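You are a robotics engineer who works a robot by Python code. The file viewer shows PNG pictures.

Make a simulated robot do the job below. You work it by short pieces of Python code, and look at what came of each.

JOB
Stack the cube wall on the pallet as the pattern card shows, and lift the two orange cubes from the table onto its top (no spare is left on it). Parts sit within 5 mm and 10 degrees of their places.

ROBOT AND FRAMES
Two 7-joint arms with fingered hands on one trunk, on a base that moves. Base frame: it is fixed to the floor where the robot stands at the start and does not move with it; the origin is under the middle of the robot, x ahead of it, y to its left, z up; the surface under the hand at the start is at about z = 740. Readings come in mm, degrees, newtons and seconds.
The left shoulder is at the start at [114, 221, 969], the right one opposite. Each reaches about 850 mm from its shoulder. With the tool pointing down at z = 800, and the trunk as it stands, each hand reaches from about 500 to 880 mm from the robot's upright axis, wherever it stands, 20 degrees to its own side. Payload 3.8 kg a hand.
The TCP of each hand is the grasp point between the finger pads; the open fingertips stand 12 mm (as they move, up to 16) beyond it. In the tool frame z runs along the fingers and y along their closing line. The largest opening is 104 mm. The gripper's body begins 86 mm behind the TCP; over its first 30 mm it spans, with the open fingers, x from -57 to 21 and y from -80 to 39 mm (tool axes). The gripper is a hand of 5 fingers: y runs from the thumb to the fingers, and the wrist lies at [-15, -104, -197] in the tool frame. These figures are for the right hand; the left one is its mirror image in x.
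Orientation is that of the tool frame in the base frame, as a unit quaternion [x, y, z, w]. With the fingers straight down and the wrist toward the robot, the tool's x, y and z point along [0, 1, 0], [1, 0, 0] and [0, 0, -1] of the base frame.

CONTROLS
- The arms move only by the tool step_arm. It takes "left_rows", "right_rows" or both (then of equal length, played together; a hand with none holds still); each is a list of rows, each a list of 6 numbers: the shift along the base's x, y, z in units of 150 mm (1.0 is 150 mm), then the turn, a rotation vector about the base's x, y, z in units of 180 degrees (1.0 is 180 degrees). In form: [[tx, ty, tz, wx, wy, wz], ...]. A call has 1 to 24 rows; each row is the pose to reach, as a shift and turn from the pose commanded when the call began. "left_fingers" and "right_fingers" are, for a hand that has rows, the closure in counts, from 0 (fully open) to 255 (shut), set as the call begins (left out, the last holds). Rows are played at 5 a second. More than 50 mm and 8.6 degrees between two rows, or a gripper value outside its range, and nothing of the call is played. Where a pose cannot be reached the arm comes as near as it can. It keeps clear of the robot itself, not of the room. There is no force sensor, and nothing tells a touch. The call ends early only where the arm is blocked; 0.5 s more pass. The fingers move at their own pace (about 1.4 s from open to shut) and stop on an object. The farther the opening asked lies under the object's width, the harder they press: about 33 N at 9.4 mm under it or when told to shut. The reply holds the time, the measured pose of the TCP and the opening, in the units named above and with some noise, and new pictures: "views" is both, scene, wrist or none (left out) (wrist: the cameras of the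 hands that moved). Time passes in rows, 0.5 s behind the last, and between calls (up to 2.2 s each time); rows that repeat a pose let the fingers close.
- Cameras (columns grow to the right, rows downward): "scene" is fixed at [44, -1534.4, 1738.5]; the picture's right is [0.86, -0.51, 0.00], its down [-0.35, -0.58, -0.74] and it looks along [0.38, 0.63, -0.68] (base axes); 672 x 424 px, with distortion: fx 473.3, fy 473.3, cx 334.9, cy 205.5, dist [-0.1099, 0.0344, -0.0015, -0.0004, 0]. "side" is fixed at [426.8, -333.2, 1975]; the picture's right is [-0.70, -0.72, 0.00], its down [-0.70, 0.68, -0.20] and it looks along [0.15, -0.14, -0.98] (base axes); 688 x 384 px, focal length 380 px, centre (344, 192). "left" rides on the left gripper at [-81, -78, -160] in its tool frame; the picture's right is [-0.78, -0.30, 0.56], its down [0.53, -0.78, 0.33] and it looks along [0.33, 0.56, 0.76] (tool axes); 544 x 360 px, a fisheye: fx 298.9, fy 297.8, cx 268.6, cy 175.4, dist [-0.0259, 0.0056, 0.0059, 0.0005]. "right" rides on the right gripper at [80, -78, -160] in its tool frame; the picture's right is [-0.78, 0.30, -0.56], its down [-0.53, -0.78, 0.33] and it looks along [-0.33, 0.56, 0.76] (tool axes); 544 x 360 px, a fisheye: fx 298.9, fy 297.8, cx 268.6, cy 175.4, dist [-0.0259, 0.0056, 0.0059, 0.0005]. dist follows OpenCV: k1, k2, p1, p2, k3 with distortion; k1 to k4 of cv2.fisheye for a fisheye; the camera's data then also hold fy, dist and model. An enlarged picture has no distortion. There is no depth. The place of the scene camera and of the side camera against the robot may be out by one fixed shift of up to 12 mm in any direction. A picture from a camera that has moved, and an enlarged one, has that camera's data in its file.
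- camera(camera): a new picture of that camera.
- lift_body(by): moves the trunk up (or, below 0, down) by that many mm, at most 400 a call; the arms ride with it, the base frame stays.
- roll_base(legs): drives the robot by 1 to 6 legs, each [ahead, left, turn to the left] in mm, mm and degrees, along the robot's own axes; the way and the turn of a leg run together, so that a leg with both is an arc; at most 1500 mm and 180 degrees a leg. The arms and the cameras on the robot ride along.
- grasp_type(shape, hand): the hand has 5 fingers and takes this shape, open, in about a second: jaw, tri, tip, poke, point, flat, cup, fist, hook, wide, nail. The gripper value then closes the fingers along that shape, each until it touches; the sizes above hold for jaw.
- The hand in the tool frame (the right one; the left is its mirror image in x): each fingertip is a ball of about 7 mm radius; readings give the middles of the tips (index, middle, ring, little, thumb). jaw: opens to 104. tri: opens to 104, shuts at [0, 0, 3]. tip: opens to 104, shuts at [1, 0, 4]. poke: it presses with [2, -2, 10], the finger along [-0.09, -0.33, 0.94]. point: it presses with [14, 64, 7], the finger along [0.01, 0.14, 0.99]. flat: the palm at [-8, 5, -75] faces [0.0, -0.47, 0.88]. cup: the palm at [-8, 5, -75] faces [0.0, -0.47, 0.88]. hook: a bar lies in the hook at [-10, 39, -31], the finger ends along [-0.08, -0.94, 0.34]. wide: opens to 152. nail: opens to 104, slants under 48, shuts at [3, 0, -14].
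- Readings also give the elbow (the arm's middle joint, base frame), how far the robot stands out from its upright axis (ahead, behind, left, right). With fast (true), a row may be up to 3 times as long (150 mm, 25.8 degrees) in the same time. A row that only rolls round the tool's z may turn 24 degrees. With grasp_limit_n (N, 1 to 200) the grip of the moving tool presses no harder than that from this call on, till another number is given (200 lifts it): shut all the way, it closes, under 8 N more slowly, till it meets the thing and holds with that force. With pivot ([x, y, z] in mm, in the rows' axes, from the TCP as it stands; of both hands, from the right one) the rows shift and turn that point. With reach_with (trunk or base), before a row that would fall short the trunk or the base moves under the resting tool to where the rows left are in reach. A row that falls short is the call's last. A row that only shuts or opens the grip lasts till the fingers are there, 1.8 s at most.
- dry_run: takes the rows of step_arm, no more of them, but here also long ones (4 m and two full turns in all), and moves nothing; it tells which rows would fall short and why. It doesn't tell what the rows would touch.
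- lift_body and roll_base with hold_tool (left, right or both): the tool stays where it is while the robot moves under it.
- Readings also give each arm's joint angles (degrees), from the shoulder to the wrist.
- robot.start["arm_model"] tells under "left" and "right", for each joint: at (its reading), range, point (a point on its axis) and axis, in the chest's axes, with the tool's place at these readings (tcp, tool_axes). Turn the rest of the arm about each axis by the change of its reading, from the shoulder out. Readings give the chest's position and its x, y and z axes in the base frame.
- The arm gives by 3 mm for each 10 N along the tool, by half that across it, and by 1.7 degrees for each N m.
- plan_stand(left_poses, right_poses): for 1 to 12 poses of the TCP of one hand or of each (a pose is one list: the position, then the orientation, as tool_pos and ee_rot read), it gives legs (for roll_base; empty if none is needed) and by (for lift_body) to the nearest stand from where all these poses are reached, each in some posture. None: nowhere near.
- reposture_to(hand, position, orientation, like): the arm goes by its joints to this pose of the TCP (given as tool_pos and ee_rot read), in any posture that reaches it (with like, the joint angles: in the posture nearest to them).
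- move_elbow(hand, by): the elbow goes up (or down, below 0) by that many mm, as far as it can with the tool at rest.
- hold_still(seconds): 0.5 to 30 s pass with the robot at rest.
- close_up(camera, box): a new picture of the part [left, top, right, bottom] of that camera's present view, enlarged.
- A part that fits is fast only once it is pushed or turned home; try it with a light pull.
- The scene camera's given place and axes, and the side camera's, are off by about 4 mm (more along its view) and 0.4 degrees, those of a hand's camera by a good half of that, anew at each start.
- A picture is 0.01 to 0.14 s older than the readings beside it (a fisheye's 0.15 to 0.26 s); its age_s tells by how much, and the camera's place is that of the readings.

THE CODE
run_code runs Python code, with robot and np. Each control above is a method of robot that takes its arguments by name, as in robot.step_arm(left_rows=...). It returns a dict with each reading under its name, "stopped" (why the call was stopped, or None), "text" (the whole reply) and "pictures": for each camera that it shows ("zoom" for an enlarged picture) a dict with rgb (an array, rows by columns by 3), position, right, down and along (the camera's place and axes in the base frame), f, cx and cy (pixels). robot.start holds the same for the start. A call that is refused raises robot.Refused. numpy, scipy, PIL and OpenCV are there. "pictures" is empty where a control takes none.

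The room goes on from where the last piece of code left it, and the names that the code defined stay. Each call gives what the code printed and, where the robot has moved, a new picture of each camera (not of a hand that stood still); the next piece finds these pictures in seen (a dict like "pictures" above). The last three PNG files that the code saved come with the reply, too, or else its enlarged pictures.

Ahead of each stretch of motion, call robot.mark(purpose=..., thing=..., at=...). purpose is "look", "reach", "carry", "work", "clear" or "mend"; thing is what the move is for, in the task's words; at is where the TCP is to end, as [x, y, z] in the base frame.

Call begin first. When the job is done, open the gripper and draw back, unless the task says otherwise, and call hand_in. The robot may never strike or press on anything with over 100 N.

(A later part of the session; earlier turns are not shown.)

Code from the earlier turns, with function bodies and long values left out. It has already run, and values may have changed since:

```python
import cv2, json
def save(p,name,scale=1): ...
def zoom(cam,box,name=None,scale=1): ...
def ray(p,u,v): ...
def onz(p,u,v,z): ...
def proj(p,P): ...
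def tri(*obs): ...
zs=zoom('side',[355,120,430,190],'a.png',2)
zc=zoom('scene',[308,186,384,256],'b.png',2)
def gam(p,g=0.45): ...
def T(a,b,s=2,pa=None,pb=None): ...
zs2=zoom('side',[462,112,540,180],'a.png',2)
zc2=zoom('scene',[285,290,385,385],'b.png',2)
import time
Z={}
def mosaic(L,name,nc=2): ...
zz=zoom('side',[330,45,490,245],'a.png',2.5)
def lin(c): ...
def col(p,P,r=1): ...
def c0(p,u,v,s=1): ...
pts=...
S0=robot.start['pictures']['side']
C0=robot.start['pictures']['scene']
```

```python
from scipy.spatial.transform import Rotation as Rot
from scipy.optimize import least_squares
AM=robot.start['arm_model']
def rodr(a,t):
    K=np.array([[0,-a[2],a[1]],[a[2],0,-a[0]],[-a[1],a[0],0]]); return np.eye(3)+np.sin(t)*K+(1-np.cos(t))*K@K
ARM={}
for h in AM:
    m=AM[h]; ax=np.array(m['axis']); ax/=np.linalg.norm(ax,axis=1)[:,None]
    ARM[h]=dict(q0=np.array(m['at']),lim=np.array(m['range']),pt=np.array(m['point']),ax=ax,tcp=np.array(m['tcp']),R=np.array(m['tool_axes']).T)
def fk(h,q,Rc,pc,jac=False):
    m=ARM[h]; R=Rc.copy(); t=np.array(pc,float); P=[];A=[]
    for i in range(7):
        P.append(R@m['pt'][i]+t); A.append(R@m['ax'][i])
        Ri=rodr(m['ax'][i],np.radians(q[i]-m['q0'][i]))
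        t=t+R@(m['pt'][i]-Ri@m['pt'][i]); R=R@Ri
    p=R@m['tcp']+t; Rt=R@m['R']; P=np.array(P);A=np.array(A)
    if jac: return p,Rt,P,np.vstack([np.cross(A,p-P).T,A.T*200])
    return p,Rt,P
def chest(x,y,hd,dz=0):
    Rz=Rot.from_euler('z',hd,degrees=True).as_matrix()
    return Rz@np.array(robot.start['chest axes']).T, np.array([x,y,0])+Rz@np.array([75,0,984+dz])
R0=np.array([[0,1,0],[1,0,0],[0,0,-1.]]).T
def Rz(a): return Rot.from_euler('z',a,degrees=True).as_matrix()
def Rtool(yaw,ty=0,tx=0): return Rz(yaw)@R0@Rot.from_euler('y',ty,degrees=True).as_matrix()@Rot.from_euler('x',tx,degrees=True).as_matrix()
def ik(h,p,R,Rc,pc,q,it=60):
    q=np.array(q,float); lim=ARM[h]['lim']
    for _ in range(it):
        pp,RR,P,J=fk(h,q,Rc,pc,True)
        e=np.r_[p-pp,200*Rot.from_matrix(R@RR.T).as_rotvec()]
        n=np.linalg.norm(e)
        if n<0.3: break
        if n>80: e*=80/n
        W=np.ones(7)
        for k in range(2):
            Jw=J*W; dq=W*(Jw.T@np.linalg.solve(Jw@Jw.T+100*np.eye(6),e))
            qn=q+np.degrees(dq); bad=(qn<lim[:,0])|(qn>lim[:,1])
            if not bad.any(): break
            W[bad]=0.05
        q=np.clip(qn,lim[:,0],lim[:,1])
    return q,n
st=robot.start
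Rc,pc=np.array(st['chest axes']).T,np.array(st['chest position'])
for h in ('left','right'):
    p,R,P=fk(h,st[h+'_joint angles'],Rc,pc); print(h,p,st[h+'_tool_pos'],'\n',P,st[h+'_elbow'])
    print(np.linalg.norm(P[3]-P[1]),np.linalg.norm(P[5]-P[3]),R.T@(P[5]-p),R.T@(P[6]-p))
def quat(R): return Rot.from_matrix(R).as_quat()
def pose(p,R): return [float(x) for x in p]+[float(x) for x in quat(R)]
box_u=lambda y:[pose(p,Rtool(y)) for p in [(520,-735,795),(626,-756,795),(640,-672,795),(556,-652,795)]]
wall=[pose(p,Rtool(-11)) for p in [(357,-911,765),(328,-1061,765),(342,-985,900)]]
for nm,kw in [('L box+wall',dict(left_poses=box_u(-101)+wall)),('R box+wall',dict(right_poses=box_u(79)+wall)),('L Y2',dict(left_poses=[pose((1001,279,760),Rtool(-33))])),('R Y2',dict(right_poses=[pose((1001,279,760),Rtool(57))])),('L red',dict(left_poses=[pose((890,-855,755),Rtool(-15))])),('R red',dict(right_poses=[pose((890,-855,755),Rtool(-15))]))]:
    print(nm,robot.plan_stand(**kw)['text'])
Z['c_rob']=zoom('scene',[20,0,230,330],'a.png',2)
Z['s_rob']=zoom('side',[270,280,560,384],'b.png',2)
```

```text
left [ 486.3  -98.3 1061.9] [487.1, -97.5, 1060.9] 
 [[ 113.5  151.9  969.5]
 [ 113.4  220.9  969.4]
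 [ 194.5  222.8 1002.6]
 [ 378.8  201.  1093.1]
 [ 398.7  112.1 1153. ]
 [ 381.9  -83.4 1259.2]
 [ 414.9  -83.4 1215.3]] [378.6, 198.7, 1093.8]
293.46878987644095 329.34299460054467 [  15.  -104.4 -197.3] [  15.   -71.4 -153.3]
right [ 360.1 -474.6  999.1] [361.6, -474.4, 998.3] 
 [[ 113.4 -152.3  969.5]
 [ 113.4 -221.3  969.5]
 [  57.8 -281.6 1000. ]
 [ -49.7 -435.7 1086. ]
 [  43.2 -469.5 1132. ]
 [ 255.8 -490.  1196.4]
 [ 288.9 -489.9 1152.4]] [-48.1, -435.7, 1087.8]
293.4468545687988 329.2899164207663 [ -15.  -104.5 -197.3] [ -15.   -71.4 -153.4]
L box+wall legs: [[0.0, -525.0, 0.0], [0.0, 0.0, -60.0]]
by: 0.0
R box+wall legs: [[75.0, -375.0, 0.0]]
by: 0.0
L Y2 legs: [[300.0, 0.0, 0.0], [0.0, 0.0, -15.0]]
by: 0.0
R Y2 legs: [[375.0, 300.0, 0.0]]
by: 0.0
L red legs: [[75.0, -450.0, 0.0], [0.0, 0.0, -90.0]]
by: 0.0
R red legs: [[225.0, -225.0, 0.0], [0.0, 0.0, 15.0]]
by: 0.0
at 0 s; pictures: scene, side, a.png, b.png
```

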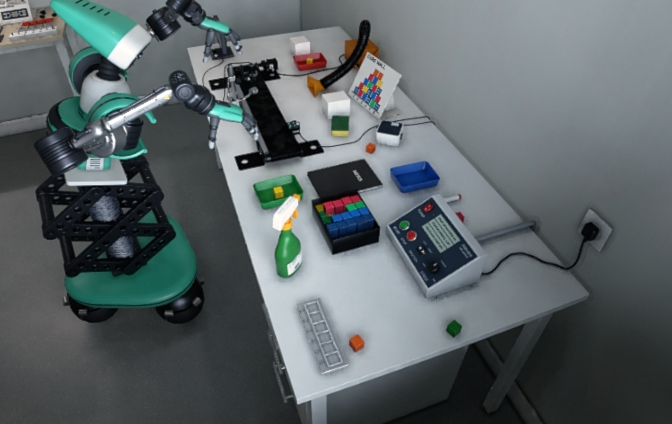

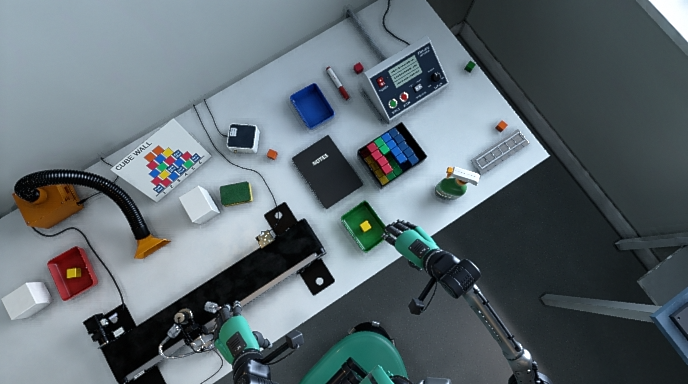

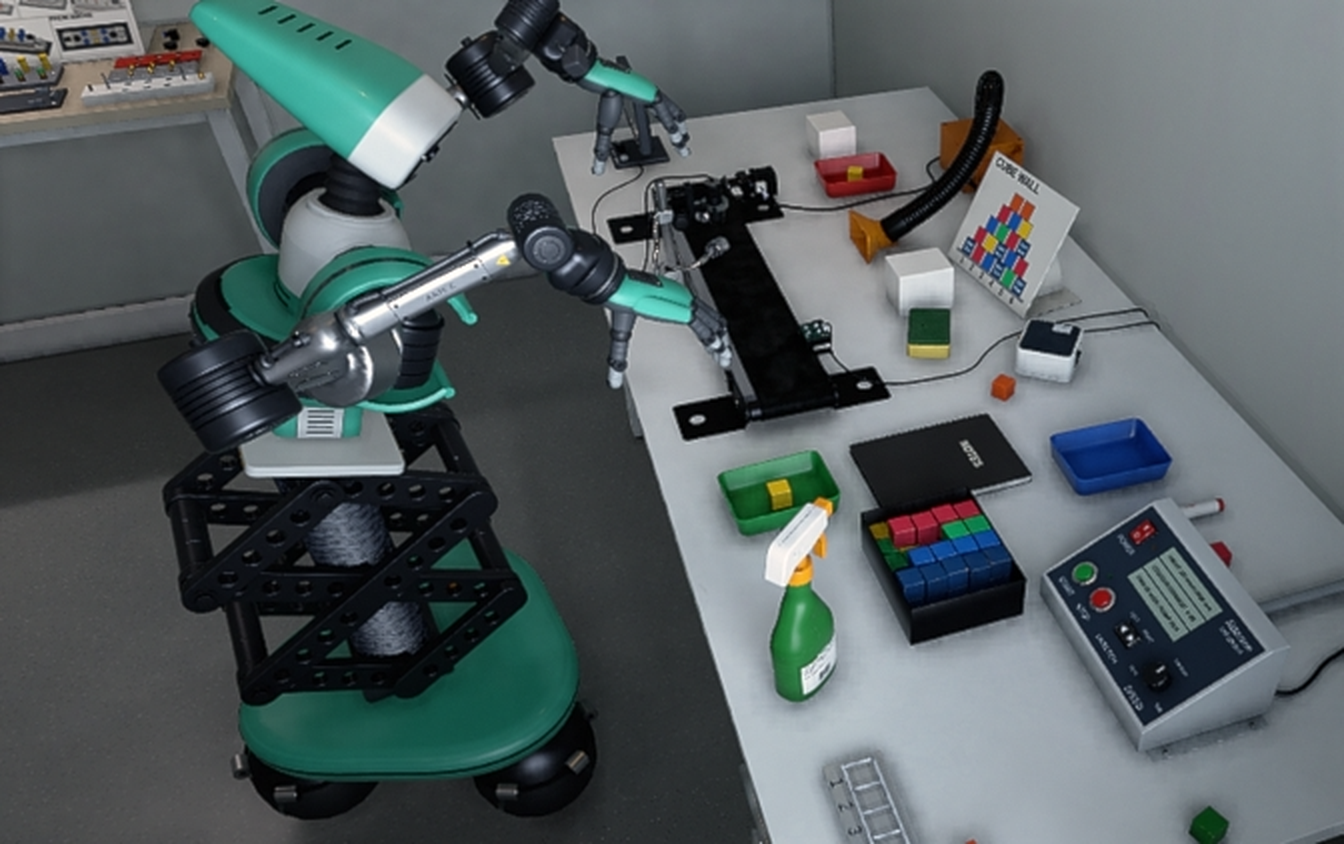

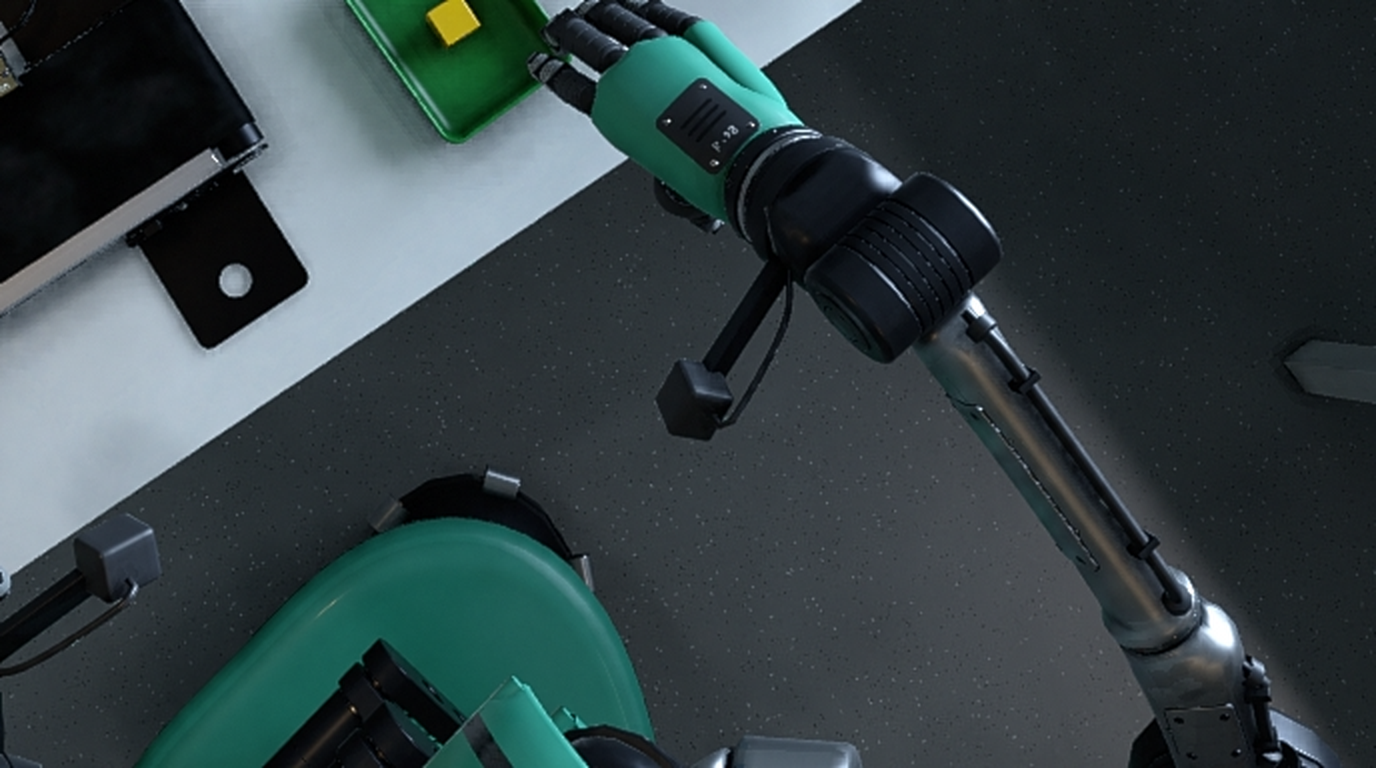

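```python
p=Z['s_rob']
for u,v,z in [(503,468,130),(375,520,130),(592,575,130),(450,518,290),(600,610,290),(290,590,290),(650,740,290)]:
    print((u,v),onz(p,u/2,v/2,z))
p=Z['c_rob']
for u,v,z in [(590,715,110),(577,762,110),(505,795,110),(285,797,110),(237,765,110),(520,590,560),(492,500,660),(400,470,800),(640,435,0)]:
    print((u,v),onz(p,u/2,v/2,z))
Z['c_dr']=zoom('scene',[200,240,480,424],'a.png',2)
Z['s_t2']=zoom('side',[530,200,688,384],'b.png',2)
save(gam(Z['s_t2'],0.6),'b.png',2)
```

```text
(503, 468) [ 162.8 -283.6  130. ]
(375, 520) [ 215.1 -160.4  130. ]
(592, 575) [  33.5 -275.6  130. ]
(450, 518) [ 188.5 -224.2  290. ]
(600, 610) [  42.5 -264.9  290. ]
(290, 590) [243.7 -80.9 290. ]
(650, 740) [ -61.5 -220.3  290. ]
(590, 715) [ 195.7 -146.2  110. ]
(577, 762) [ 143.  -232.3  110. ]
(505, 795) [  17.9 -235.1  110. ]
(285, 797) [-298.9  -50.6  110. ]
(237, 765) [-358.9   60.1  110. ]
(520, 590) [ 142.1 -261.9  560. ]
(492, 500) [ 152.  -172.8  660. ]
(400, 470) [  53.1 -231.4  800. ]
(640, 435) [597.  715.1   0. ]
at 0 s; pictures: a.png, b.png
```

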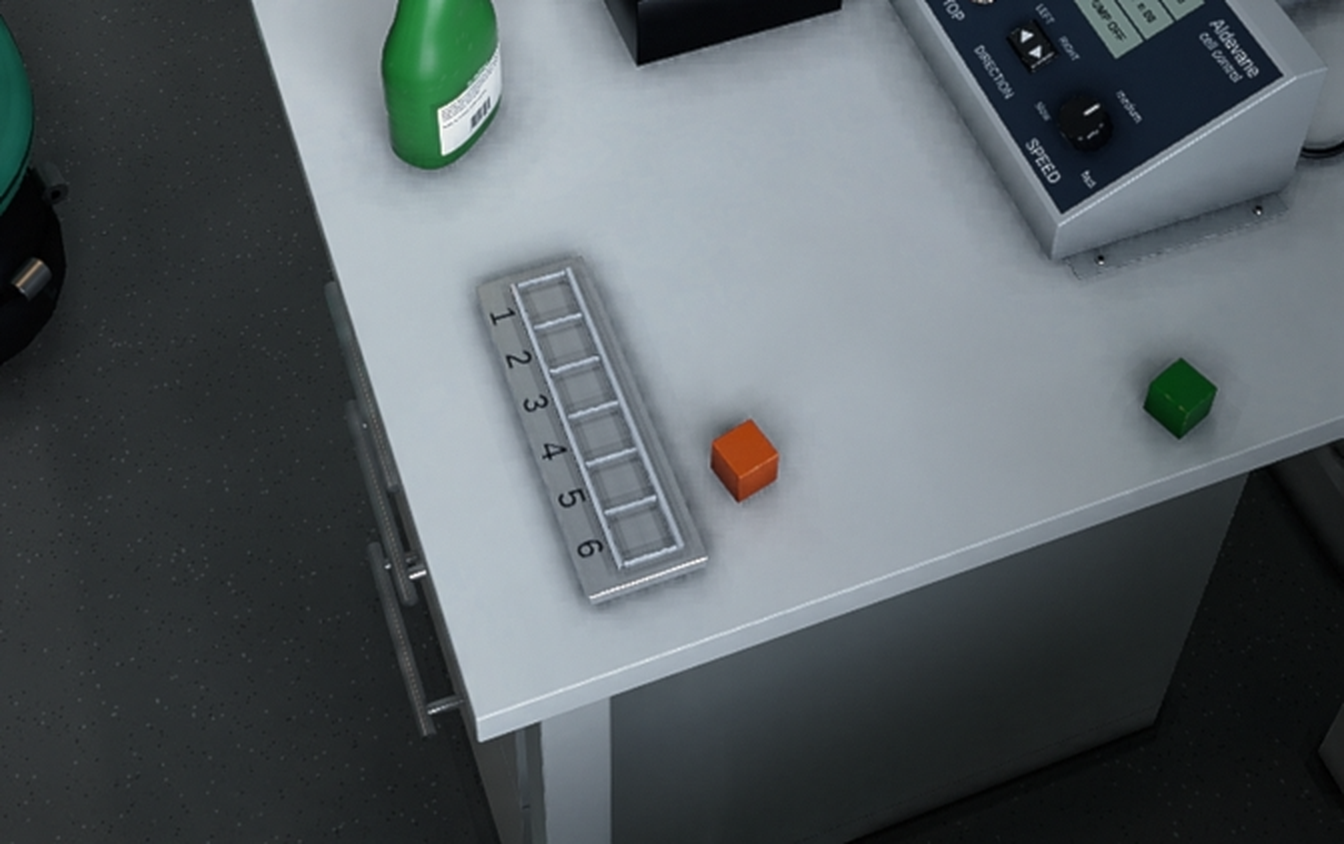

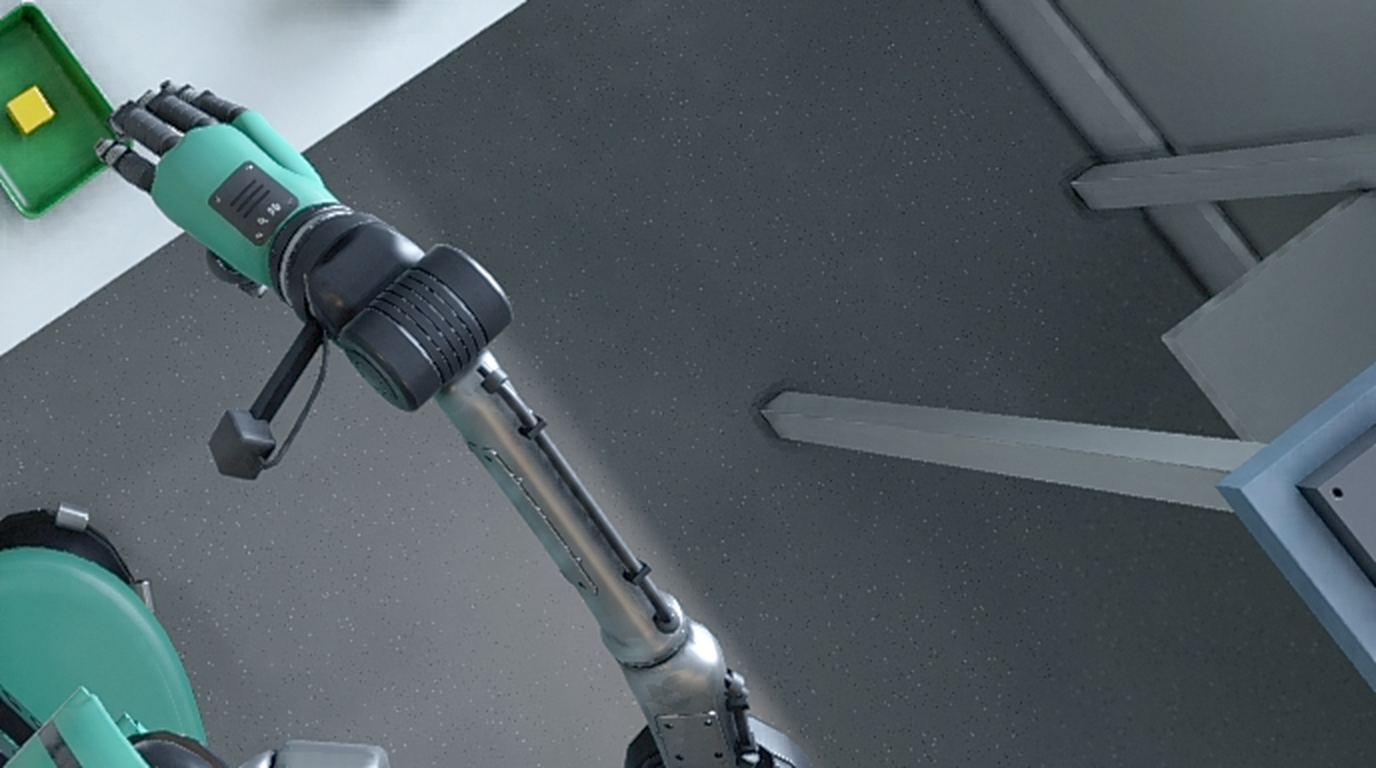

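```python
def segdist(a,b,c,d,n=12):
    t=np.linspace(0,1,n)[:,None]; P=a+(b-a)*t
    s=np.clip((P-c)@(d-c)/max((d-c)@(d-c),1e-9),0,1)[:,None]
    return np.linalg.norm(P-(c+(d-c)*s),axis=1).min()
A_=lambda *x:np.array(x,float)
OBS={'head':(A_(417,-731,950),A_(348,-770,948),20),'head2':(A_(348,-770,948),A_(345,-771,925),18),'body':(A_(372,-757,760),A_(372,-757,850),46),'neck':(A_(372,-757,850),A_(372,-757,940),22)}
def hand_caps(h,p,R):
    s=1 if h=='left' else -1
    L=lambda x,y,z:p+R@A_(s*x,y,z)
    return {'cam':(L(-81,-78,-160),L(-88,-90,-176),24),'boom':(L(-85,-85,-170),L(0,-75,-160),9),'wr':(L(15,-104,-197),L(15,-65,-145),50),
            'palm':(L(15,-45,-120),L(15,20,-90),42),'fing':(L(30,30,-70),L(25,30,-25),30)}
def arm_caps(h,q,Rc,pc):
    p,R,P=fk(h,q,Rc,pc); c=hand_caps(h,p,R)
    _,_,_,J=fk(h,q,Rc,pc,True); a6=J[3:,5]/200
    c['w6']=(P[5]-a6*25,P[5]+a6*25,42); c['fore']=(P[4],P[5],28); c['fore2']=(P[3],P[4],40); c['elb']=(P[3],P[3]+1e-3,62); c['up']=(P[1],P[3],45)
    return c,P
def clear(c,obs=None):
    obs=obs or OBS
    return min(((segdist(a,b,o[0],o[1])-r-o[2],k,ko) for k,(a,b,r) in c.items() for ko,o in obs.items()))
def margin(h,q):
    lim=ARM[h]['lim']; m=np.minimum(q-lim[:,0],lim[:,1]-q); return m.min(),int(m.argmin())
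rng=np.random.default_rng(0)
def family(h,p,R,Rc,pc,seeds=6,step=8,q0=None):
    lim=ARM[h]['lim']; out=[]
    for k in range(seeds):
        q=np.array(q0,float) if (k==0 and q0 is not None) else rng.uniform(lim[:,0]*.8,lim[:,1]*.8)
        q,n=ik(h,p,R,Rc,pc,q)
        if n>0.5: continue
        if any(np.abs(q-o).max()<15 for o in out): continue
        out.append(q)
        for sg in (1,-1):
            qq=q.copy(); prev=None
            for i in range(40):
                J=fk(h,qq,Rc,pc,True)[3]; nv=np.linalg.svd(J)[2][-1]
                if prev is None: nv*=sg*np.sign(nv[np.abs(nv).argmax()])
                elif nv@prev<0: nv=-nv
                prev=nv; qn=qq+step*nv
                if margin(h,qn)[0]<0: break
                qq,n=ik(h,p,R,Rc,pc,qn,8)
                if n>0.5: break
                out.append(qq)
    return out
def base_clear(x,y,hd):
    out=[]
    nrm=Rz(-11)[:2,0]; c0_=A_(214,-1103)
    W=[A_(x,y)+Rz(hd)[:2,:2]@w for w in (A_(110,170),A_(110,-170),A_(-190,0))]
    a=c0_-25*nrm; b=a+Rz(-11)[:2,1]*450
    dd=min(segdist(w,w+1e-3,a,b,2)-130 for w in W)
    leg=min(np.linalg.norm(w-A_(-361,-958))-130 for w in W)
    L=[A_(x,y)+Rz(hd)[:2,:2]@w for w in (A_(230,130),A_(230,-130),A_(-230,130),A_(-230,-130))]
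    de=min((c0_-l)@nrm for l in L)
    return round(dd),round(leg),round(de)
def report(h,stand,T_,dz=0):
    Rc,pc=chest(*stand,dz); print(h,stand,'base clr',base_clear(*stand))
    for nm,(p,R) in T_.items():
        F=family(h,A_(*p),R,Rc,pc,q0=ARM[h]['q0'])
        if not F: print('  ',nm,'none'); continue
        sc=[(min(margin(h,q)[0],25)+0.25*min(clear(arm_caps(h,q,Rc,pc)[0])[0],60),q) for q in F]
        q=max(sc,key=lambda x:x[0])[1]; c,P=arm_caps(h,q,Rc,pc); cl=clear(c)
        print('  ',nm,len(F),np.round(q).astype(int),'m%.0f j%d'%margin(h,q),'clr %.0f %s'%cl[:2],'elb',P[3].round())
TL={'D5':((520,-735,795),Rtool(-101)),'D1':((626,-756,795),Rtool(-101)),'R1':((640,-672,795),Rtool(-101)),'R4':((556,-652,795),Rtool(-101)),
 'P1':((357,-911,765),Rtool(-11)),'P6':((328,-1061,765),Rtool(-11)),'top':((342,-985,900),Rtool(-11)),'red':((892,-857,757),Rtool(-15)),'O2':((860,-420,757),Rtool(-25)),'Y1':((473,-478,762),Rtool(-11)),'O1':((396,-1053,757),Rtool(3))}
TR=dict(TL); TR.update({k:(TL[k][0],Rtool(79)) for k in ['D5','D1','R1','R4']})
t=time.time()
report('left',(0,-560,-55),TL); report('right',(60,-480,-11),TR); print(time.time()-t)
```

```text
left (0, -560, -55) base clr (-3, 224, 58)
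   D5 50 [104 105 -79 127 110 -58 -28] m17 j3 clr 52 cam elb [ 456. -321.  981.]
   D1 59 [ 77  93 -53 102 115 -63 -41] m42 j3 clr 115 cam elb [ 496. -372.  979.]
   R1 87 [ 84 106 -65 103 126 -63 -55] m38 j4 clr 175 cam elb [ 457. -325. 1005.]
   R4 62 [111 117 -85 123 118 -65 -45] m21 j3 clr 111 palm elb [ 407. -280.  973.]
   P1 14 [ 149   22 -125  122   84  -83  137] m21 j0 clr 40 fore elb [ 450. -665. 1126.]
   P6 18 [ 141   -2 -125   84   92  -80  123] m21 j1 clr 65 elb elb [ 368. -760. 1095.]
   top 11 [ 151   17 -109  100   93  -97  118] m18 j5 clr 112 up elb [ 425. -680. 1142.]
   red 77 [106  36 -70  18  58 -57  25] m16 j3 clr 46 elb elb [ 512. -646.  957.]
   O2 134 [114 108 -94  67  98 -52 -14] m39 j1 clr 199 up elb [ 446. -311.  965.]
   Y1 none
   O1 34 [ 134    4 -122   78  -92   88  -54] m25 j2 clr 34 elb elb [ 402. -754. 1064.]
right (60, -480, -11) base clr (5, 435, 40)
   D5 56 [ 98  64 -70 110 114 -73 -48] m34 j3 clr 17 cam elb [ 227. -993.  943.]
   D1 64 [ 88  41 -50  80  99 -90 -56] m25 j5 clr 66 up elb [ 315. -931.  893.]
   R1 33 [ 124   38 -104   81  131  -62  -58] m33 j4 clr 60 up elb [ 338. -918. 1015.]
   R4 29 [114  51 -89 105 115 -63 -41] m39 j3 clr -2 cam elb [ 292. -961.  978.]
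   P1 none
   P6 58 [ -7  38  64 123  69 -92 -15] m21 j3 clr 162 up elb [   0. -899.  777.]
   top 46 [134 122 -78 131  95 -84  10] m13 j3 clr 134 cam elb [ -43. -953.  926.]
   red none
   O2 none
   Y1 18 [ 143    5 -110  124   74  -77  122] m20 j3 clr 65 up elb [ 379. -763. 1114.]
   O1 43 [ 82 117 -73 113 114 -41 -25] m30 j1 clr 162 cam elb [ -11. -970. 1030.]
12.091869592666626
at 0 s; pictures: none, as the robot has not moved
```

```python
def evalstand(h,stand,T_,keys,dz=0):
    Rc,pc=chest(*stand,dz); res=[]
    for nm in keys:
        p,R=T_[nm]
        F=[q for q in family(h,A_(*p),R,Rc,pc,seeds=2,step=12,q0=[110,60,-90,95,100,-70,20]) if q[4]>0]
        if not F: res.append((-1,0)); continue
        sc=[]
        for q in F:
            c,P=arm_caps(h,q,Rc,pc)
            sc.append((min(margin(h,q)[0],30)+0.3*min(clear(c)[0],80)-0.3*max(0,930-P[3][2]),margin(h,q)[0],clear(c)[0]))
        b=max(sc); res.append((round(b[1]),round(b[2])))
    return res
keys=['D5','D1','R1','P1','P6','top','Y1','red','O2']
t=time.time()
print(keys)
for stand in [(-60,-560,-55),(-120,-500,-45),(-120,-600,-45),(-150,-600,-30),(-80,-650,-40),(-60,-480,-60),(-150,-550,-60),(-80,-700,-20)]:
    print('L',stand,base_clear(*stand),evalstand('left',stand,TL,keys))
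for stand in [(-40,-450,-11),(0,-400,0),(-50,-500,10),(0,-450,20),(50,-350,-20),(-20,-550,30)]:
    print('R',stand,base_clear(*stand),evalstand('right',stand,TR,keys))
print(time.time()-t)
```

```text
['D5', 'D1', 'R1', 'P1', 'P6', 'top', 'Y1', 'red', 'O2']
L (-60, -560, -55) (39, 178, 117) [(29, 52), (47, 115), (42, 175), (22, 27), (21, 61), (19, 121), (-1, 0), (-1, 0), (34, 224)]
L (-120, -500, -45) (150, 197, 180) [(45, 52), (42, 115), (40, 175), (27, 31), (0, 80), (24, 116), (2, 147), (-1, 0), (-1, 0)]
L (-120, -600, -45) (91, 125, 160) [(46, 52), (41, 115), (37, 175), (27, 21), (21, 74), (23, 114), (4, 147), (-1, 0), (-1, 0)]
L (-150, -600, -30) (157, 141, 193) [(44, 52), (-1, 0), (-1, 0), (29, 41), (2, 80), (23, 112), (14, 147), (-1, 0), (-1, 0)]
L (-80, -650, -40) (45, 147, 111) [(37, 52), (43, 115), (38, 175), (18, 45), (22, 75), (21, 115), (0, 147), (-1, 0), (-1, 0)]
L (-60, -480, -60) (83, 234, 139) [(34, 52), (48, 115), (45, 175), (27, 16), (25, 33), (23, 122), (-1, 0), (-1, 0), (44, 273)]
L (-150, -550, -60) (113, 127, 214) [(32, 52), (39, 115), (34, 175), (24, 12), (31, 27), (20, 113), (-1, 0), (-1, 0), (-1, 0)]
L (-80, -700, -20) (79, 202, 118) [(45, 52), (39, 115), (34, 175), (28, 33), (3, 87), (23, 113), (7, 147), (-1, 0), (-1, 0)]
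R (-40, -450, -11) (109, 380, 144) [(38, 17), (23, -8), (28, -25), (13, 25), (37, 165), (28, 134), (31, 76), (-1, 0), (-1, 0)]
R (0, -400, 0) (57, 454, 94) [(37, 17), (29, 29), (30, 11), (12, 25), (25, 75), (21, 134), (9, 103), (-1, 0), (-1, 0)]
R (-50, -500, 10) (56, 313, 113) [(42, 17), (32, 78), (33, 47), (2, 25), (3, 165), (12, 134), (21, 77), (-1, 0), (-1, 0)]
R (0, -450, 20) (12, 349, 71) [(33, 17), (32, 42), (33, 25), (-1, 0), (25, 28), (1, 134), (-1, 0), (-1, 0), (14, 118)]
R (50, -350, -20) (81, 484, 57) [(32, 17), (27, -17), (33, -22), (22, 25), (46, 165), (41, 134), (13, 106), (-1, 0), (-1, 0)]
R (-20, -550, 30) (-14, 229, 76) [(24, 17), (32, 55), (30, 40), (-1, 0), (-1, 0), (-1, 0), (3, 74), (18, -39), (-1, 0)]
28.108346223831177
at 0 s; pictures: none, as the robot has not moved
```

```python
TL2=dict(TL); TL2.update({k:(TL[k][0],Rtool(169)) for k in ['P1','P6','top']}); TL2['O1']=(TL['O1'][0],Rtool(-177)); TL2['Y1']=(TL['Y1'][0],Rtool(-101))
keys=['D5','D1','R1','R4','P1','P6','top','Y1','O1']
print(keys)
for stand in [(-40,-520,-90),(-60,-600,-90),(-60,-600,-75),(-40,-450,-90),(-60,-600,-105),(-100,-620,-60),(-100,-560,-80),(0,-450,-105)]:
    print('L',stand,base_clear(*stand),evalstand('left',stand,TL2,keys))
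report('left',(-60,-600,-80),{k:TL2[k] for k in keys})
report('left',(-100,-620,-42),{k:TL[k] for k in keys})
```

```text
['D5', 'D1', 'R1', 'R4', 'P1', 'P6', 'top', 'Y1', 'O1']
L (-40, -520, -90) (18, 231, 189) [(-1, 0), (12, 115), (5, 152), (-1, 0), (29, 26), (28, -19), (13, 3), (9, 153), (28, -25)]
L (-60, -600, -90) (22, 150, 193) [(-1, 0), (7, 106), (4, 115), (12, 77), (21, 44), (26, -36), (17, 42), (-1, 0), (27, -12)]
L (-60, -600, -75) (9, 135, 147) [(6, 52), (24, 115), (18, 139), (2, 111), (25, 15), (26, -12), (17, 28), (-1, 0), (30, -27)]
L (-40, -450, -90) (44, 296, 202) [(15, 52), (22, 115), (13, 175), (0, 111), (25, 13), (21, -27), (16, 37), (-1, 0), (25, -47)]
L (-60, -600, -105) (48, 185, 219) [(7, 52), (1, 38), (1, 50), (-1, 0), (5, 68), (19, 25), (12, 68), (-1, 0), (20, 13)]
L (-100, -620, -60) (45, 101, 151) [(33, 52), (41, 115), (35, 175), (27, 111), (27, 7), (20, -15), (10, 71), (0, 192), (25, -41)]
L (-100, -560, -80) (59, 154, 208) [(10, 52), (29, 115), (24, 170), (6, 111), (20, -13), (25, -20), (13, 28), (-1, 0), (24, -31)]
L (0, -450, -105) (20, 346, 189) [(-1, 0), (1, 115), (0, 125), (-1, 0), (30, 25), (26, -29), (14, 60), (3, 23), (23, 48)]
left (-60, -600, -80) base clr (12, 138, 161)
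   D5 23 [-38  33  91 116 104 -93 -48] m22 j5 clr 52 cam elb [ 324. -445.  855.]
   D1 73 [-42  51  88  89 105 -90 -58] m24 j0 clr 115 cam elb [ 394. -488.  897.]
   R1 77 [-43  46  94  82 -75  98 112] m17 j5 clr 126 up elb [ 377. -470.  895.]
   R4 31 [-44  30  96 104 108 -98 -62] m17 j5 clr 111 palm elb [ 310. -428.  874.]
   P1 49 [  36  108  -26  113  140  -80 -105] m24 j4 clr 38 fore2 elb [ 455. -629. 1054.]
   P6 60 [-32 122  39  87 -32  79  76] m25 j1 clr 13 up elb [ 439. -779. 1050.]
   top 41 [163 -14 129  97  48 107  13] m7 j0 clr 129 up elb [ 161. -871. 1185.]
   Y1 28 [   6  126 -128  101   55   94    1] m19 j2 clr 87 up elb [ 426. -652. 1124.]
   O1 76 [138  -4 127  82  68  98  21] m17 j5 clr 101 up elb [ 226. -937. 1085.]
left (-100, -620, -42) base clr (71, 137, 136)
   D5 85 [109  83 -84 102 115 -66 -44] m42 j3 clr 52 cam elb [ 372. -362.  970.]
   D1 64 [ 89  61 -51  69 103 -82 -55] m33 j5 clr 115 cam elb [ 411. -453.  925.]
   R1 79 [ 85  70 -48  69 109 -85 -63] m30 j5 clr 175 cam elb [ 395. -408.  933.]
   R4 98 [ 76  91 -51  96 121 -72 -58] m43 j4 clr 111 palm elb [ 347. -332.  973.]
   P1 25 [ 142   28 -121  119   73  -81  120] m25 j3 clr 27 fore elb [ 387. -604. 1094.]
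   P6 53 [ 137    0 -121   83   85  -77  112] m23 j1 clr 61 elb elb [ 314. -731. 1081.]
   top 26 [ 146   19 -106   98  -94   92  -75] m23 j5 clr 121 fore2 elb [ 354. -642. 1125.]
   Y1 32 [ 69 145 -73 143  68 -29  57] m1 j3 clr 147 cam elb [ 140. -284. 1128.]
   O1 54 [ 133    0 -123   72   87  -80  114] m23 j1 clr 39 elb elb [ 322. -733. 1061.]
at 0 s; pictures: none, as the robot has not moved
```

```python
PITCH=[21.6]
def chest(x,y,hd,dz=0):
    pt=PITCH[0]
    return Rz(hd)@Rot.from_euler('y',pt,degrees=True).as_matrix(), A_(x,y,0)+Rz(hd)@A_(204*np.sin(np.radians(pt)),0,984+dz)
keys=['D5','D1','R1','P1','P6','top']
for dz,pt in [(120,21.6),(120,0),(200,0)]:
    PITCH[0]=pt; print(dz,pt,keys)
    for stand in [(-100,-620,-42),(-80,-680,-35),(-70,-620,-50),(-80,-720,-25)]:
        print('  L',stand,base_clear(*stand),evalstand('left',stand,TL,keys,dz))
    for stand in [(0,-430,-11),(50,-380,-20),(20,-480,-11)]:
        print('  R',stand,base_clear(*stand),evalstand('right',stand,TR,keys,dz))
PITCH[0]=21.6
r=robot.dry_run(left_rows=[[3,0,-2,0,0,0]]); print(r['text'])
r=robot.dry_run(left_rows=[[0,1,3,0,0,0]]); print(r['text'])
```

```text
120 21.6 ['D5', 'D1', 'R1', 'P1', 'P6', 'top']
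  L (-100, -620, -42) (71, 137, 136) [(45, 52), (48, 115), (45, 175), (29, 24), (21, 91), (30, 144)]
  L (-80, -680, -35) (46, 154, 106) [(41, 52), (49, 115), (44, 175), (23, 34), (19, 94), (30, 144)]
  L (-70, -620, -50) (27, 143, 110) [(33, 52), (52, 115), (45, 175), (21, 33), (31, 70), (27, 144)]
  L (-80, -720, -25) (59, 181, 107) [(47, 52), (46, 115), (42, 175), (24, 35), (12, 94), (29, 144)]
  R (0, -430, -11) (73, 423, 108) [(48, 17), (32, 60), (27, 53), (16, 25), (39, 165), (22, 134)]
  R (50, -380, -20) (67, 464, 51) [(46, 17), (32, 44), (27, 47), (22, 25), (48, 165), (30, 134)]
  R (20, -480, -11) (44, 411, 79) [(47, 17), (45, 92), (31, 78), (6, 25), (29, 165), (11, 134)]
120 0 ['D5', 'D1', 'R1', 'P1', 'P6', 'top']
  L (-100, -620, -42) (71, 137, 136) [(51, 52), (22, 115), (28, 175), (29, 35), (16, 80), (34, 144)]
  L (-80, -680, -35) (46, 154, 106) [(49, 52), (35, 115), (34, 175), (29, 32), (18, 75), (33, 144)]
  L (-70, -620, -50) (27, 143, 110) [(49, 52), (49, 115), (46, 175), (29, 27), (28, 70), (28, 144)]
  L (-80, -720, -25) (59, 181, 107) [(43, 52), (-1, 0), (-1, 0), (30, 36), (13, 79), (31, 144)]
  R (0, -430, -11) (73, 423, 108) [(40, 17), (-1, 0), (-1, 0), (29, 25), (53, 165), (34, 134)]
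  R (50, -380, -20) (67, 464, 51) [(41, 17), (-1, 0), (-1, 0), (36, 25), (66, 165), (43, 134)]
  R (20, -480, -11) (44, 411, 79) [(44, 17), (-1, 0), (-1, 0), (19, 25), (41, 165), (22, 134)]
200 0 ['D5', 'D1', 'R1', 'P1', 'P6', 'top']
  L (-100, -620, -42) (71, 137, 136) [(57, 52), (-1, 0), (-1, 0), (28, 44), (13, 84), (33, 144)]
  L (-80, -680, -35) (46, 154, 106) [(55, 52), (-1, 0), (-1, 0), (34, 32), (16, 80), (33, 144)]
  L (-70, -620, -50) (27, 143, 110) [(56, 52), (47, 115), (49, 175), (34, 29), (25, 77), (32, 144)]
  L (-80, -720, -25) (59, 181, 107) [(50, 52), (-1, 0), (-1, 0), (28, 47), (11, 83), (32, 144)]
  R (0, -430, -11) (73, 423, 108) [(45, 17), (-1, 0), (-1, 0), (38, 25), (63, 165), (36, 134)]
  R (50, -380, -20) (67, 464, 51) [(37, 17), (-1, 0), (-1, 0), (32, 25), (66, 165), (45, 134)]
  R (20, -480, -11) (44, 411, 79) [(48, 17), (-1, 0), (-1, 0), (28, 25), (49, 165), (24, 134)]
left hand would fall short: row 1 (row 1: joint 2 at its end (1 is at the shoulder); short by 222.0 mm and 0.0 degrees; no clear posture reaches the last pose from here; it does with the base 300.0 mm ahead and 0.0 to the left; with reach_with the robot looks for a place from which the rows are in reach)
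left fingertips at the last pose, as now bent (base frame): [[995.0, -104.0, 759.0], [996.0, -87.0, 758.0], [997.0, -70.0, 762.0], [994.0, -55.0, 781.0], [878.0, -98.0, 760.0]]
left hand would fall short: row 1 (row 1: joint 1, 6 at its end (1 is at the shoulder); short by 238.0 mm and 0.0 degrees; the last pose is in reach with the trunk moved by 300.0 mm; with reach_with the robot looks for a place from which the rows are in reach)
left fingertips at the last pose, as now bent (base frame): [[545.0, 46.0, 1509.0], [546.0, 63.0, 1508.0], [547.0, 80.0, 1512.0], [544.0, 95.0, 1531.0], [428.0, 52.0, 1510.0]]
at 0 s; pictures: scene, side
```

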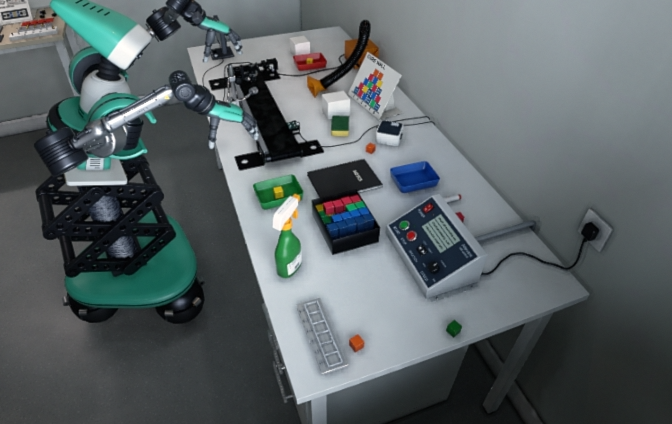

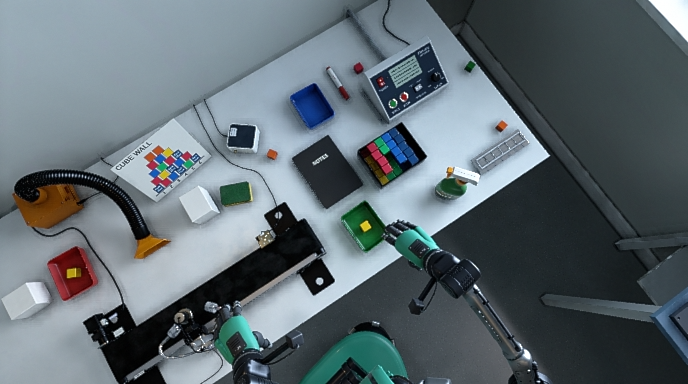

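```python
from scipy.ndimage import map_coordinates, gaussian_filter
import copy
CORR={'side':np.zeros(6),'scene':np.zeros(6),'left':np.zeros(6),'right':np.zeros(6)}  # shift (cam axes, mm), turn (cam axes, deg)
def fixcam(p,c=None,extra=None):
    c=CORR[p['cam']] if c is None else c
    B=np.stack([p['right'],p['down'],p['along']],1); U,_,Vt=np.linalg.svd(B); B=U@Vt
    q=dict(p); pos=np.array(p['position'],float)+B@c[:3]; B2=B@Rot.from_rotvec(np.radians(c[3:])).as_matrix()
    if extra is not None:
        pos=pos+extra[:3]; B2=Rot.from_rotvec(np.radians(extra[3:])).as_matrix()@B2
    q['position']=pos; q['right'],q['down'],q['along']=B2.T; return q
SIZE={'side':(688,384),'scene':(672,424),'left':(544,360),'right':(544,360)}
FULL={'side':dict(S0,cam='side'),'scene':dict(C0,cam='scene')}
def look(cam,P,mag=6,full=None):
    f=full or FULL.get(cam)
    if f is None: f=dict(robot.camera(camera=cam)['pictures'][cam],cam=cam)
    u,v=proj(fixcam(f),P)[0]; W,H=SIZE[cam]; w,h=W/mag/2,H/mag/2
    u=np.clip(u,w,W-w); v=np.clip(v,h,H-h)
    p=robot.close_up(camera=cam,box=[float(u-w),float(v-h),float(u+w),float(v+h)])['pictures']['zoom']; p['cam']=cam; return p
SG=np.array([[x,y,z] for x in (-1,1) for y in (-1,1) for z in (-1,1)],float)
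EDG=[(i,j) for i in range(8) for j in range(i+1,8) if np.abs(SG[i]-SG[j]).sum()==2]
def oR(o): return Rz(o[3])@Rot.from_rotvec(np.radians([o[4],o[5],0])).as_matrix() if len(o)>4 else Rz(o[3])
def hit(c,P,o,hs,shrink=0.6):
    R=oR(o); a=(c-o[:3])@R; d=(P-o[:3])@R-a; h=np.array(hs)-shrink
    with np.errstate(divide='ignore',invalid='ignore'):
        t1=(-h-a)/d; t2=(h-a)/d
    lo=np.minimum(t1,t2).max(1); hi=np.maximum(t1,t2).min(1)
    return (lo<hi)&(lo<0.9995)&(hi>0)
HS=A_(12.5,12.5,12.5); BEV=0.35
def samples(q,o,hs=HS,n=9,others=(),toponly=False,nobottom=False):
    R=oR(o); cl=(q['position']-o[:3])@R; out=[]
    for i,j in EDG:
        m=(SG[i]+SG[j])/2; ax=np.nonzero(m)[0]
        vis=[(cl[k]*m[k]-hs[k])/np.linalg.norm(cl) for k in ax]
        if max(vis)<0.12 or min(abs(v) for v in vis)<0.05: continue
        if toponly and m[2]<=0: continue
        if nobottom and m[2]<0: continue
        for t in np.linspace(.14,.86,n):
            out.append(np.r_[(SG[i]*(1-t)+SG[j]*t)*(hs-BEV*np.abs(m)),(SG[j]-SG[i])/2,float(min(vis)>0)])
    out=np.array(out)
    if len(out)==0: return np.zeros((0,7))
    P=o[:3]+out[:,:3]@R.T; ok=np.ones(len(P),bool)
    for oo,hh in others: ok&=~hit(q['position'],P,np.array(oo),hh)
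    return out[ok]
def prep(p):
    if 'g' not in p:
        sg=0.8 if p['cam'] in('side','scene') else 1.2
        p['g']=gaussian_filter(np.sqrt(p['rgb'].astype(np.float32)/255),(sg,sg,0))
    return p['g']
def find_edges(p,q,o,S,rng_mm=2.0,thr=0.012):
    g=prep(p); R=oR(o); P=o[:3]+S[:,:3]@R.T; D=S[:,3:6]@R.T
    if len(P)==0: return S,np.zeros((0,2)),np.zeros((0,2)),np.zeros(0)
    uv=proj(q,P); tg=proj(q,P+D)-uv; tg/=np.linalg.norm(tg,axis=1)[:,None]; nr=np.stack([-tg[:,1],tg[:,0]],1)
    ppm=q['f']/np.linalg.norm(o[:3]-q['position']); L=max(rng_mm*ppm,2.5); stp=max(0.5,L/24); s=np.arange(-L-stp,L+stp*1.01,stp)
    prof=0
    for a in (-0.8,0,0.8):
        X=uv[:,None,:]+nr[:,None,:]*s[None,:,None]+tg[:,None,:]*a*ppm
        prof=prof+np.stack([map_coordinates(g[...,k],[X[...,1],X[...,0]],order=1,mode='nearest') for k in range(3)],-1)/3
    d=np.gradient(prof,stp,axis=1); lum=d.mean(-1,keepdims=True)
    G=np.sqrt((lum**2).sum(-1)+2*((d-lum)**2).sum(-1))
    k=(G[:,1:-1]*np.exp(-0.25*(s[1:-1]/L)**2)).argmax(1)+1; r=np.arange(len(k))
    a,b,c=G[r,k-1],G[r,k],G[r,k+1]; off=np.clip((a-c)/(2*(a-2*b+c)-1e-9),-1,1)
    ok=(b>thr*min(1,2.2/ppm))&(b>=a)&(b>=c)&(uv[:,0]>3)&(uv[:,1]>3)&(uv[:,0]<g.shape[1]-4)&(uv[:,1]<g.shape[0]-4)
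    M=uv+nr*(s[k]+off*stp)[:,None]
    return S[ok],M[ok],nr[ok],np.full(ok.sum(),1/ppm)
def eres(q,o,m):
    S,M,nr,sc=m
    if len(S)==0: return np.zeros(0)
    return ((proj(q,o[:3]+S[:,:3]@oR(o).T)-M)*nr).sum(1)*sc
def draw(p,objs,q=None,scale=1,hs=HS,pts=None,g=1):
    q=q or fixcam(p); im=cv2.resize((255*(p['rgb']/255.)**g).astype(np.uint8),None,fx=scale,fy=scale,interpolation=cv2.INTER_CUBIC)
    tr=lambda x:tuple(int(round(((a+.5)*scale-.5)*16)) for a in x)
    for o in objs:
        o=np.array(o,float); R=oR(o); cl=(q['position']-o[:3])@R; uv=proj(q,o[:3]+(SG*hs)@R.T)
        for i,j in EDG:
            m=(SG[i]+SG[j])/2
            if max(cl[k]*m[k]-hs[k] for k in np.nonzero(m)[0])>0: cv2.line(im,tr(uv[i]),tr(uv[j]),(255,255,255),1,cv2.LINE_AA,4)
    if pts is not None:
        for x in proj(q,pts): cv2.circle(im,tr(x),3*16,(255,0,255),1,cv2.LINE_AA,4)
    return im
for i in range(6):
    r=robot.camera(camera='left'); print(list(r.keys()) if i==0 else '',r['pictures']['left']['position'],np.round(r['pictures']['left']['along']*1000,1),r.get('left_tool_pos'))
# point correspondences side<->scene for a first mutual calibration
PC=[]
def addpc(pa,pb,a,b,s): PC.append((dict(pa,cam='side'),(np.array(a)+.5)/s-.5,dict(pb,cam='scene'),(np.array(b)+.5)/s-.5))
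for a,b in [((308,330),(793,39)),((791,19),(1085,497)),((1072,399),(512,654)),((584,718),(260,168)),((616,594),(398,205)),((640,475),(530,250)),((975,442),(477,538)),((712,83),(1010,398))]: addpc(zs,zc,a,b,2)
for a,b in [((882,190),(787,659)),((1014,357),(559,738)),((703,92),(927,453)),((769,146),(852,501)),((717,202),(797,432)),((651,148),(872,387))]: addpc(zs2,zc2,a,b,2)
for a,b in [((611,240),(697,82)),((884,324),(570,224))]: addpc(Z['s_bot'],Z['c_bot'],a,b,2)
for a,b in [((295,171),(354,186)),((296,224),(319,185))]: addpc(Z['s_y2'],Z['c_y2'],a,b,1)
for a,b in [((344,110),(362,240)),((304,132),(336,205))]: addpc(Z['s_red'],Z['c_red'],a,b,1)
for a,b in [((201,166),(332,30)),((420,37),(493,235))]: addpc(Z['s_ctl'],Z['c_ctl'],a,b,1)
def f(x):
    r=[]
    for pa,a,pb,b in PC:
        o1,d1=ray(fixcam(pa,x[:6]),*a); o2,d2=ray(fixcam(pb,x[6:]),*b); n=np.cross(d1,d2); r.append((o1-o2)@n/np.linalg.norm(n)/0.6)
    return np.r_[r,x/np.tile([5,5,6,.3,.3,.3],2)]
s=least_squares(f,np.zeros(12),loss='soft_l1'); print(np.round(s.x,2).tolist(),s.fun[:len(PC)]*.6)
CORR['side'],CORR['scene']=s.x[:6].copy(),s.x[6:].copy()
```

```text
['stopped', 'text', 'taken', 'pictures'] [ 409.1 -178.5 1222.4] [ 555.9  332.7 -761.7] None
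 [ 409.1 -178.5 1222.4] [ 555.9  332.7 -761.7] None
 [ 409.1 -178.5 1222.4] [ 555.9  332.7 -761.7] None
 [ 409.1 -178.5 1222.4] [ 555.9  332.7 -761.7] None
 [ 409.1 -178.5 1222.4] [ 555.9  332.7 -761.7] None
 [ 409.1 -178.5 1222.4] [ 555.9  332.7 -761.7] None
[1.02, 0.92, -1.97, -0.1, 0.09, -0.09, 1.4, 0.32, 1.9, -0.01, 0.31, 0.04] [ 0.1  0.1 -0.8  0.5 -0.8  0.3 -0.1  0.2  0.4  0.  -0.2 -0.4  0.2  0.3
  1.2 -1.  -0.   0.1  0.2 -0.2 -0.6  0.1]
at 0 s; pictures: none, as the robot has not moved
```

```python
def fit_cube(o,pics,others=(),free=(0,1,2,3),rngs=(3,1.5,1.0),prior=None,hs=HS,nobottom=False,mask=None):
    o=np.array(o,float); free=list(free); Q=[p['q'] if 'q' in p else fixcam(p) for p in pics]; o0=o.copy()
    for rg in rngs:
        ms=[]
        for p,q in zip(pics,Q):
            S=samples(q,o,hs,others=others,nobottom=nobottom)
            if mask is not None and len(S): S=S[mask(p,q,o[:3]+S[:,:3]@oR(o).T)]
            ms.append(find_edges(p,q,o,S,rg))
        def f(x):
            oo=o.copy(); oo[free]=x
            pr=(x-o0[free])/(np.array(prior)[free] if prior is not None else 30)
            return np.r_[np.concatenate([eres(q,oo,m) for q,m in zip(Q,ms)])/max(0.25,rg/5),pr]
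        s=least_squares(f,o[free],loss='cauchy'); o[free]=s.x
    info=[(len(m[0]),round(float(np.median(np.abs(eres(q,o,m)))),2) if len(m[0]) else None) for q,m in zip(Q,ms)]
    return o,info,ms
U=Rz(-11)@A_(0,-1,0); V=Rz(-11)@A_(-1,0,0)
pb=[look('side',(580,-700,800),5.3),look('scene',(580,-700,800),6)]
qs=fixcam(dict(zs,cam='side'))
cen={'R1':(467,302),'R2':(515,382),'R3':(580,455),'R4':(628,535),'G1':(545,245),'G2':(601,318),'B1':(622,193),'B2':(676,268),'B3':(730,342),'B4':(783,420),'D1':(702,137),'D2':(762,205),'D3':(805,285),'D4':(867,355),'D5':(916,432)}
P,_=tri((qs,616/2,594/2),(fixcam(dict(zc,cam='scene')),398/2,205/2)); print(P)
CB={k:np.r_[onz(qs,u/2-.25,v/2-.25,P[2])-A_(0,0,12.5),-11.] for k,(u,v) in cen.items()}
for k in CB:
    oth=[(CB[j],HS) for j in CB if j!=k]
    CB[k],info,_=fit_cube(CB[k],pb,oth,rngs=(1.5,1,0.8),nobottom=True); print(k,CB[k],'uv',round(CB[k][:3]@U,1),round(CB[k][:3]@V,1),info)
mosaic([draw(pb[0],CB.values()),draw(pb[1],CB.values())],'a.png')
LO={}
ims=[]
for k,p,u,v,z,yaw in [('O1',dict(zs2,cam='side'),710/2,147/2,763,3),('O2',dict(Z['s_o2'],cam='side'),322,190,763,-22),('Y1',dict(Z['s_y1'],cam='side'),348,199,768,-12),('Y2',dict(Z['s_y2'],cam='side'),321,193,768,-35),('RL',dict(Z['s_red'],cam='side'),335,138,763,-15)]:
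    o=np.r_[onz(fixcam(p),u,v,z)-A_(0,0,12.5),yaw]; pp=[look('side',o[:3]),look('scene',o[:3])]
    LO[k],info,_=fit_cube(o,pp,rngs=(4,3,2,1)); print(k,o,LO[k],info)
    for p in pp:
        u,v=proj(fixcam(p),LO[k][:3])[0].astype(int); ims.append(draw(p,[LO[k]],scale=2)[2*v-130:2*v+130,2*u-130:2*u+130])
mosaic(ims,'b.png',5)
```

```text
[ 547.8 -640.3  801. ]
R1 [ 639.9 -671.3  789.    -9.1] uv 536.9 -756.2 [(40, 0.18), (25, 0.16)]
R2 [ 613.3 -664.2  787.1  -10.3] uv 535.0 -728.7 [(47, 0.44), (26, 0.13)]
R3 [ 584.4 -662.2  789.1   -9.5] uv 538.5 -700.0 [(39, 0.14), (36, 0.09)]
R4 [ 557.  -655.   789.4  -11. ] uv 536.7 -671.7 [(45, 0.19), (39, 0.17)]
G1 [ 636.6 -700.   788.4  -12.3] uv 565.6 -758.5 [(37, 0.3), (26, 0.22)]
G2 [ 610.  -697.5  788.4   -7.2] uv 568.3 -731.9 [(41, 0.21), (21, 0.11)]
B1 [ 631.9 -729.4  788.2  -11.5] uv 595.5 -759.5 [(30, 0.07), (23, 0.06)]
B2 [ 605.7 -724.4  788.4  -11.5] uv 595.5 -732.8 [(40, 0.18), (26, 0.14)]
B3 [ 577.9 -718.3  787.4  -10. ] uv 594.9 -704.3 [(47, 0.4), (19, 0.07)]
B4 [ 550.1 -713.4  787.7   -9.7] uv 595.3 -676.1 [(42, 0.19), (33, 0.24)]
D1 [ 628.1 -757.8  787.2  -11.2] uv 624.0 -761.1 [(30, 0.14), (35, 0.14)]
D2 [ 600.6 -756.3  788.4  -11.7] uv 627.8 -733.9 [(40, 0.29), (40, 0.19)]
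D3 [ 574.6 -747.9  788.7  -11.1] uv 624.5 -706.7 [(48, 0.23), (42, 0.18)]
D4 [ 547.6 -744.8  787.7  -10.4] uv 626.6 -679.7 [(47, 0.39), (36, 0.17)]
D5 [ 520.6 -737.9  787.9  -10.7] uv 625.0 -651.9 [(47, 0.22), (29, 0.11)]
O1 [  396.8 -1056.9   750.5     3. ] [  396.2 -1056.5   751.6     1.6] [(40, 0.25), (51, 0.19)]
O2 [ 864.9 -426.1  750.5  -22. ] [ 864.6 -424.6  748.6  -17.6] [(6, 0.23), (27, 0.26)]
Y1 [ 475.6 -480.8  755.5  -12. ] [ 474.6 -481.   756.9  -11.4] [(19, 0.07), (40, 0.13)]
Y2 [1005.8  279.1  755.5  -35. ] [1007.5  282.6  751.1  -35.1] [(44, 0.55), (36, 0.1)]
RL [ 890.7 -857.   750.5  -15. ] [ 891.7 -857.1  748.2  -12.7] [(61, 0.17), (33, 0.21)]
at 0 s; pictures: a.png, b.png
```

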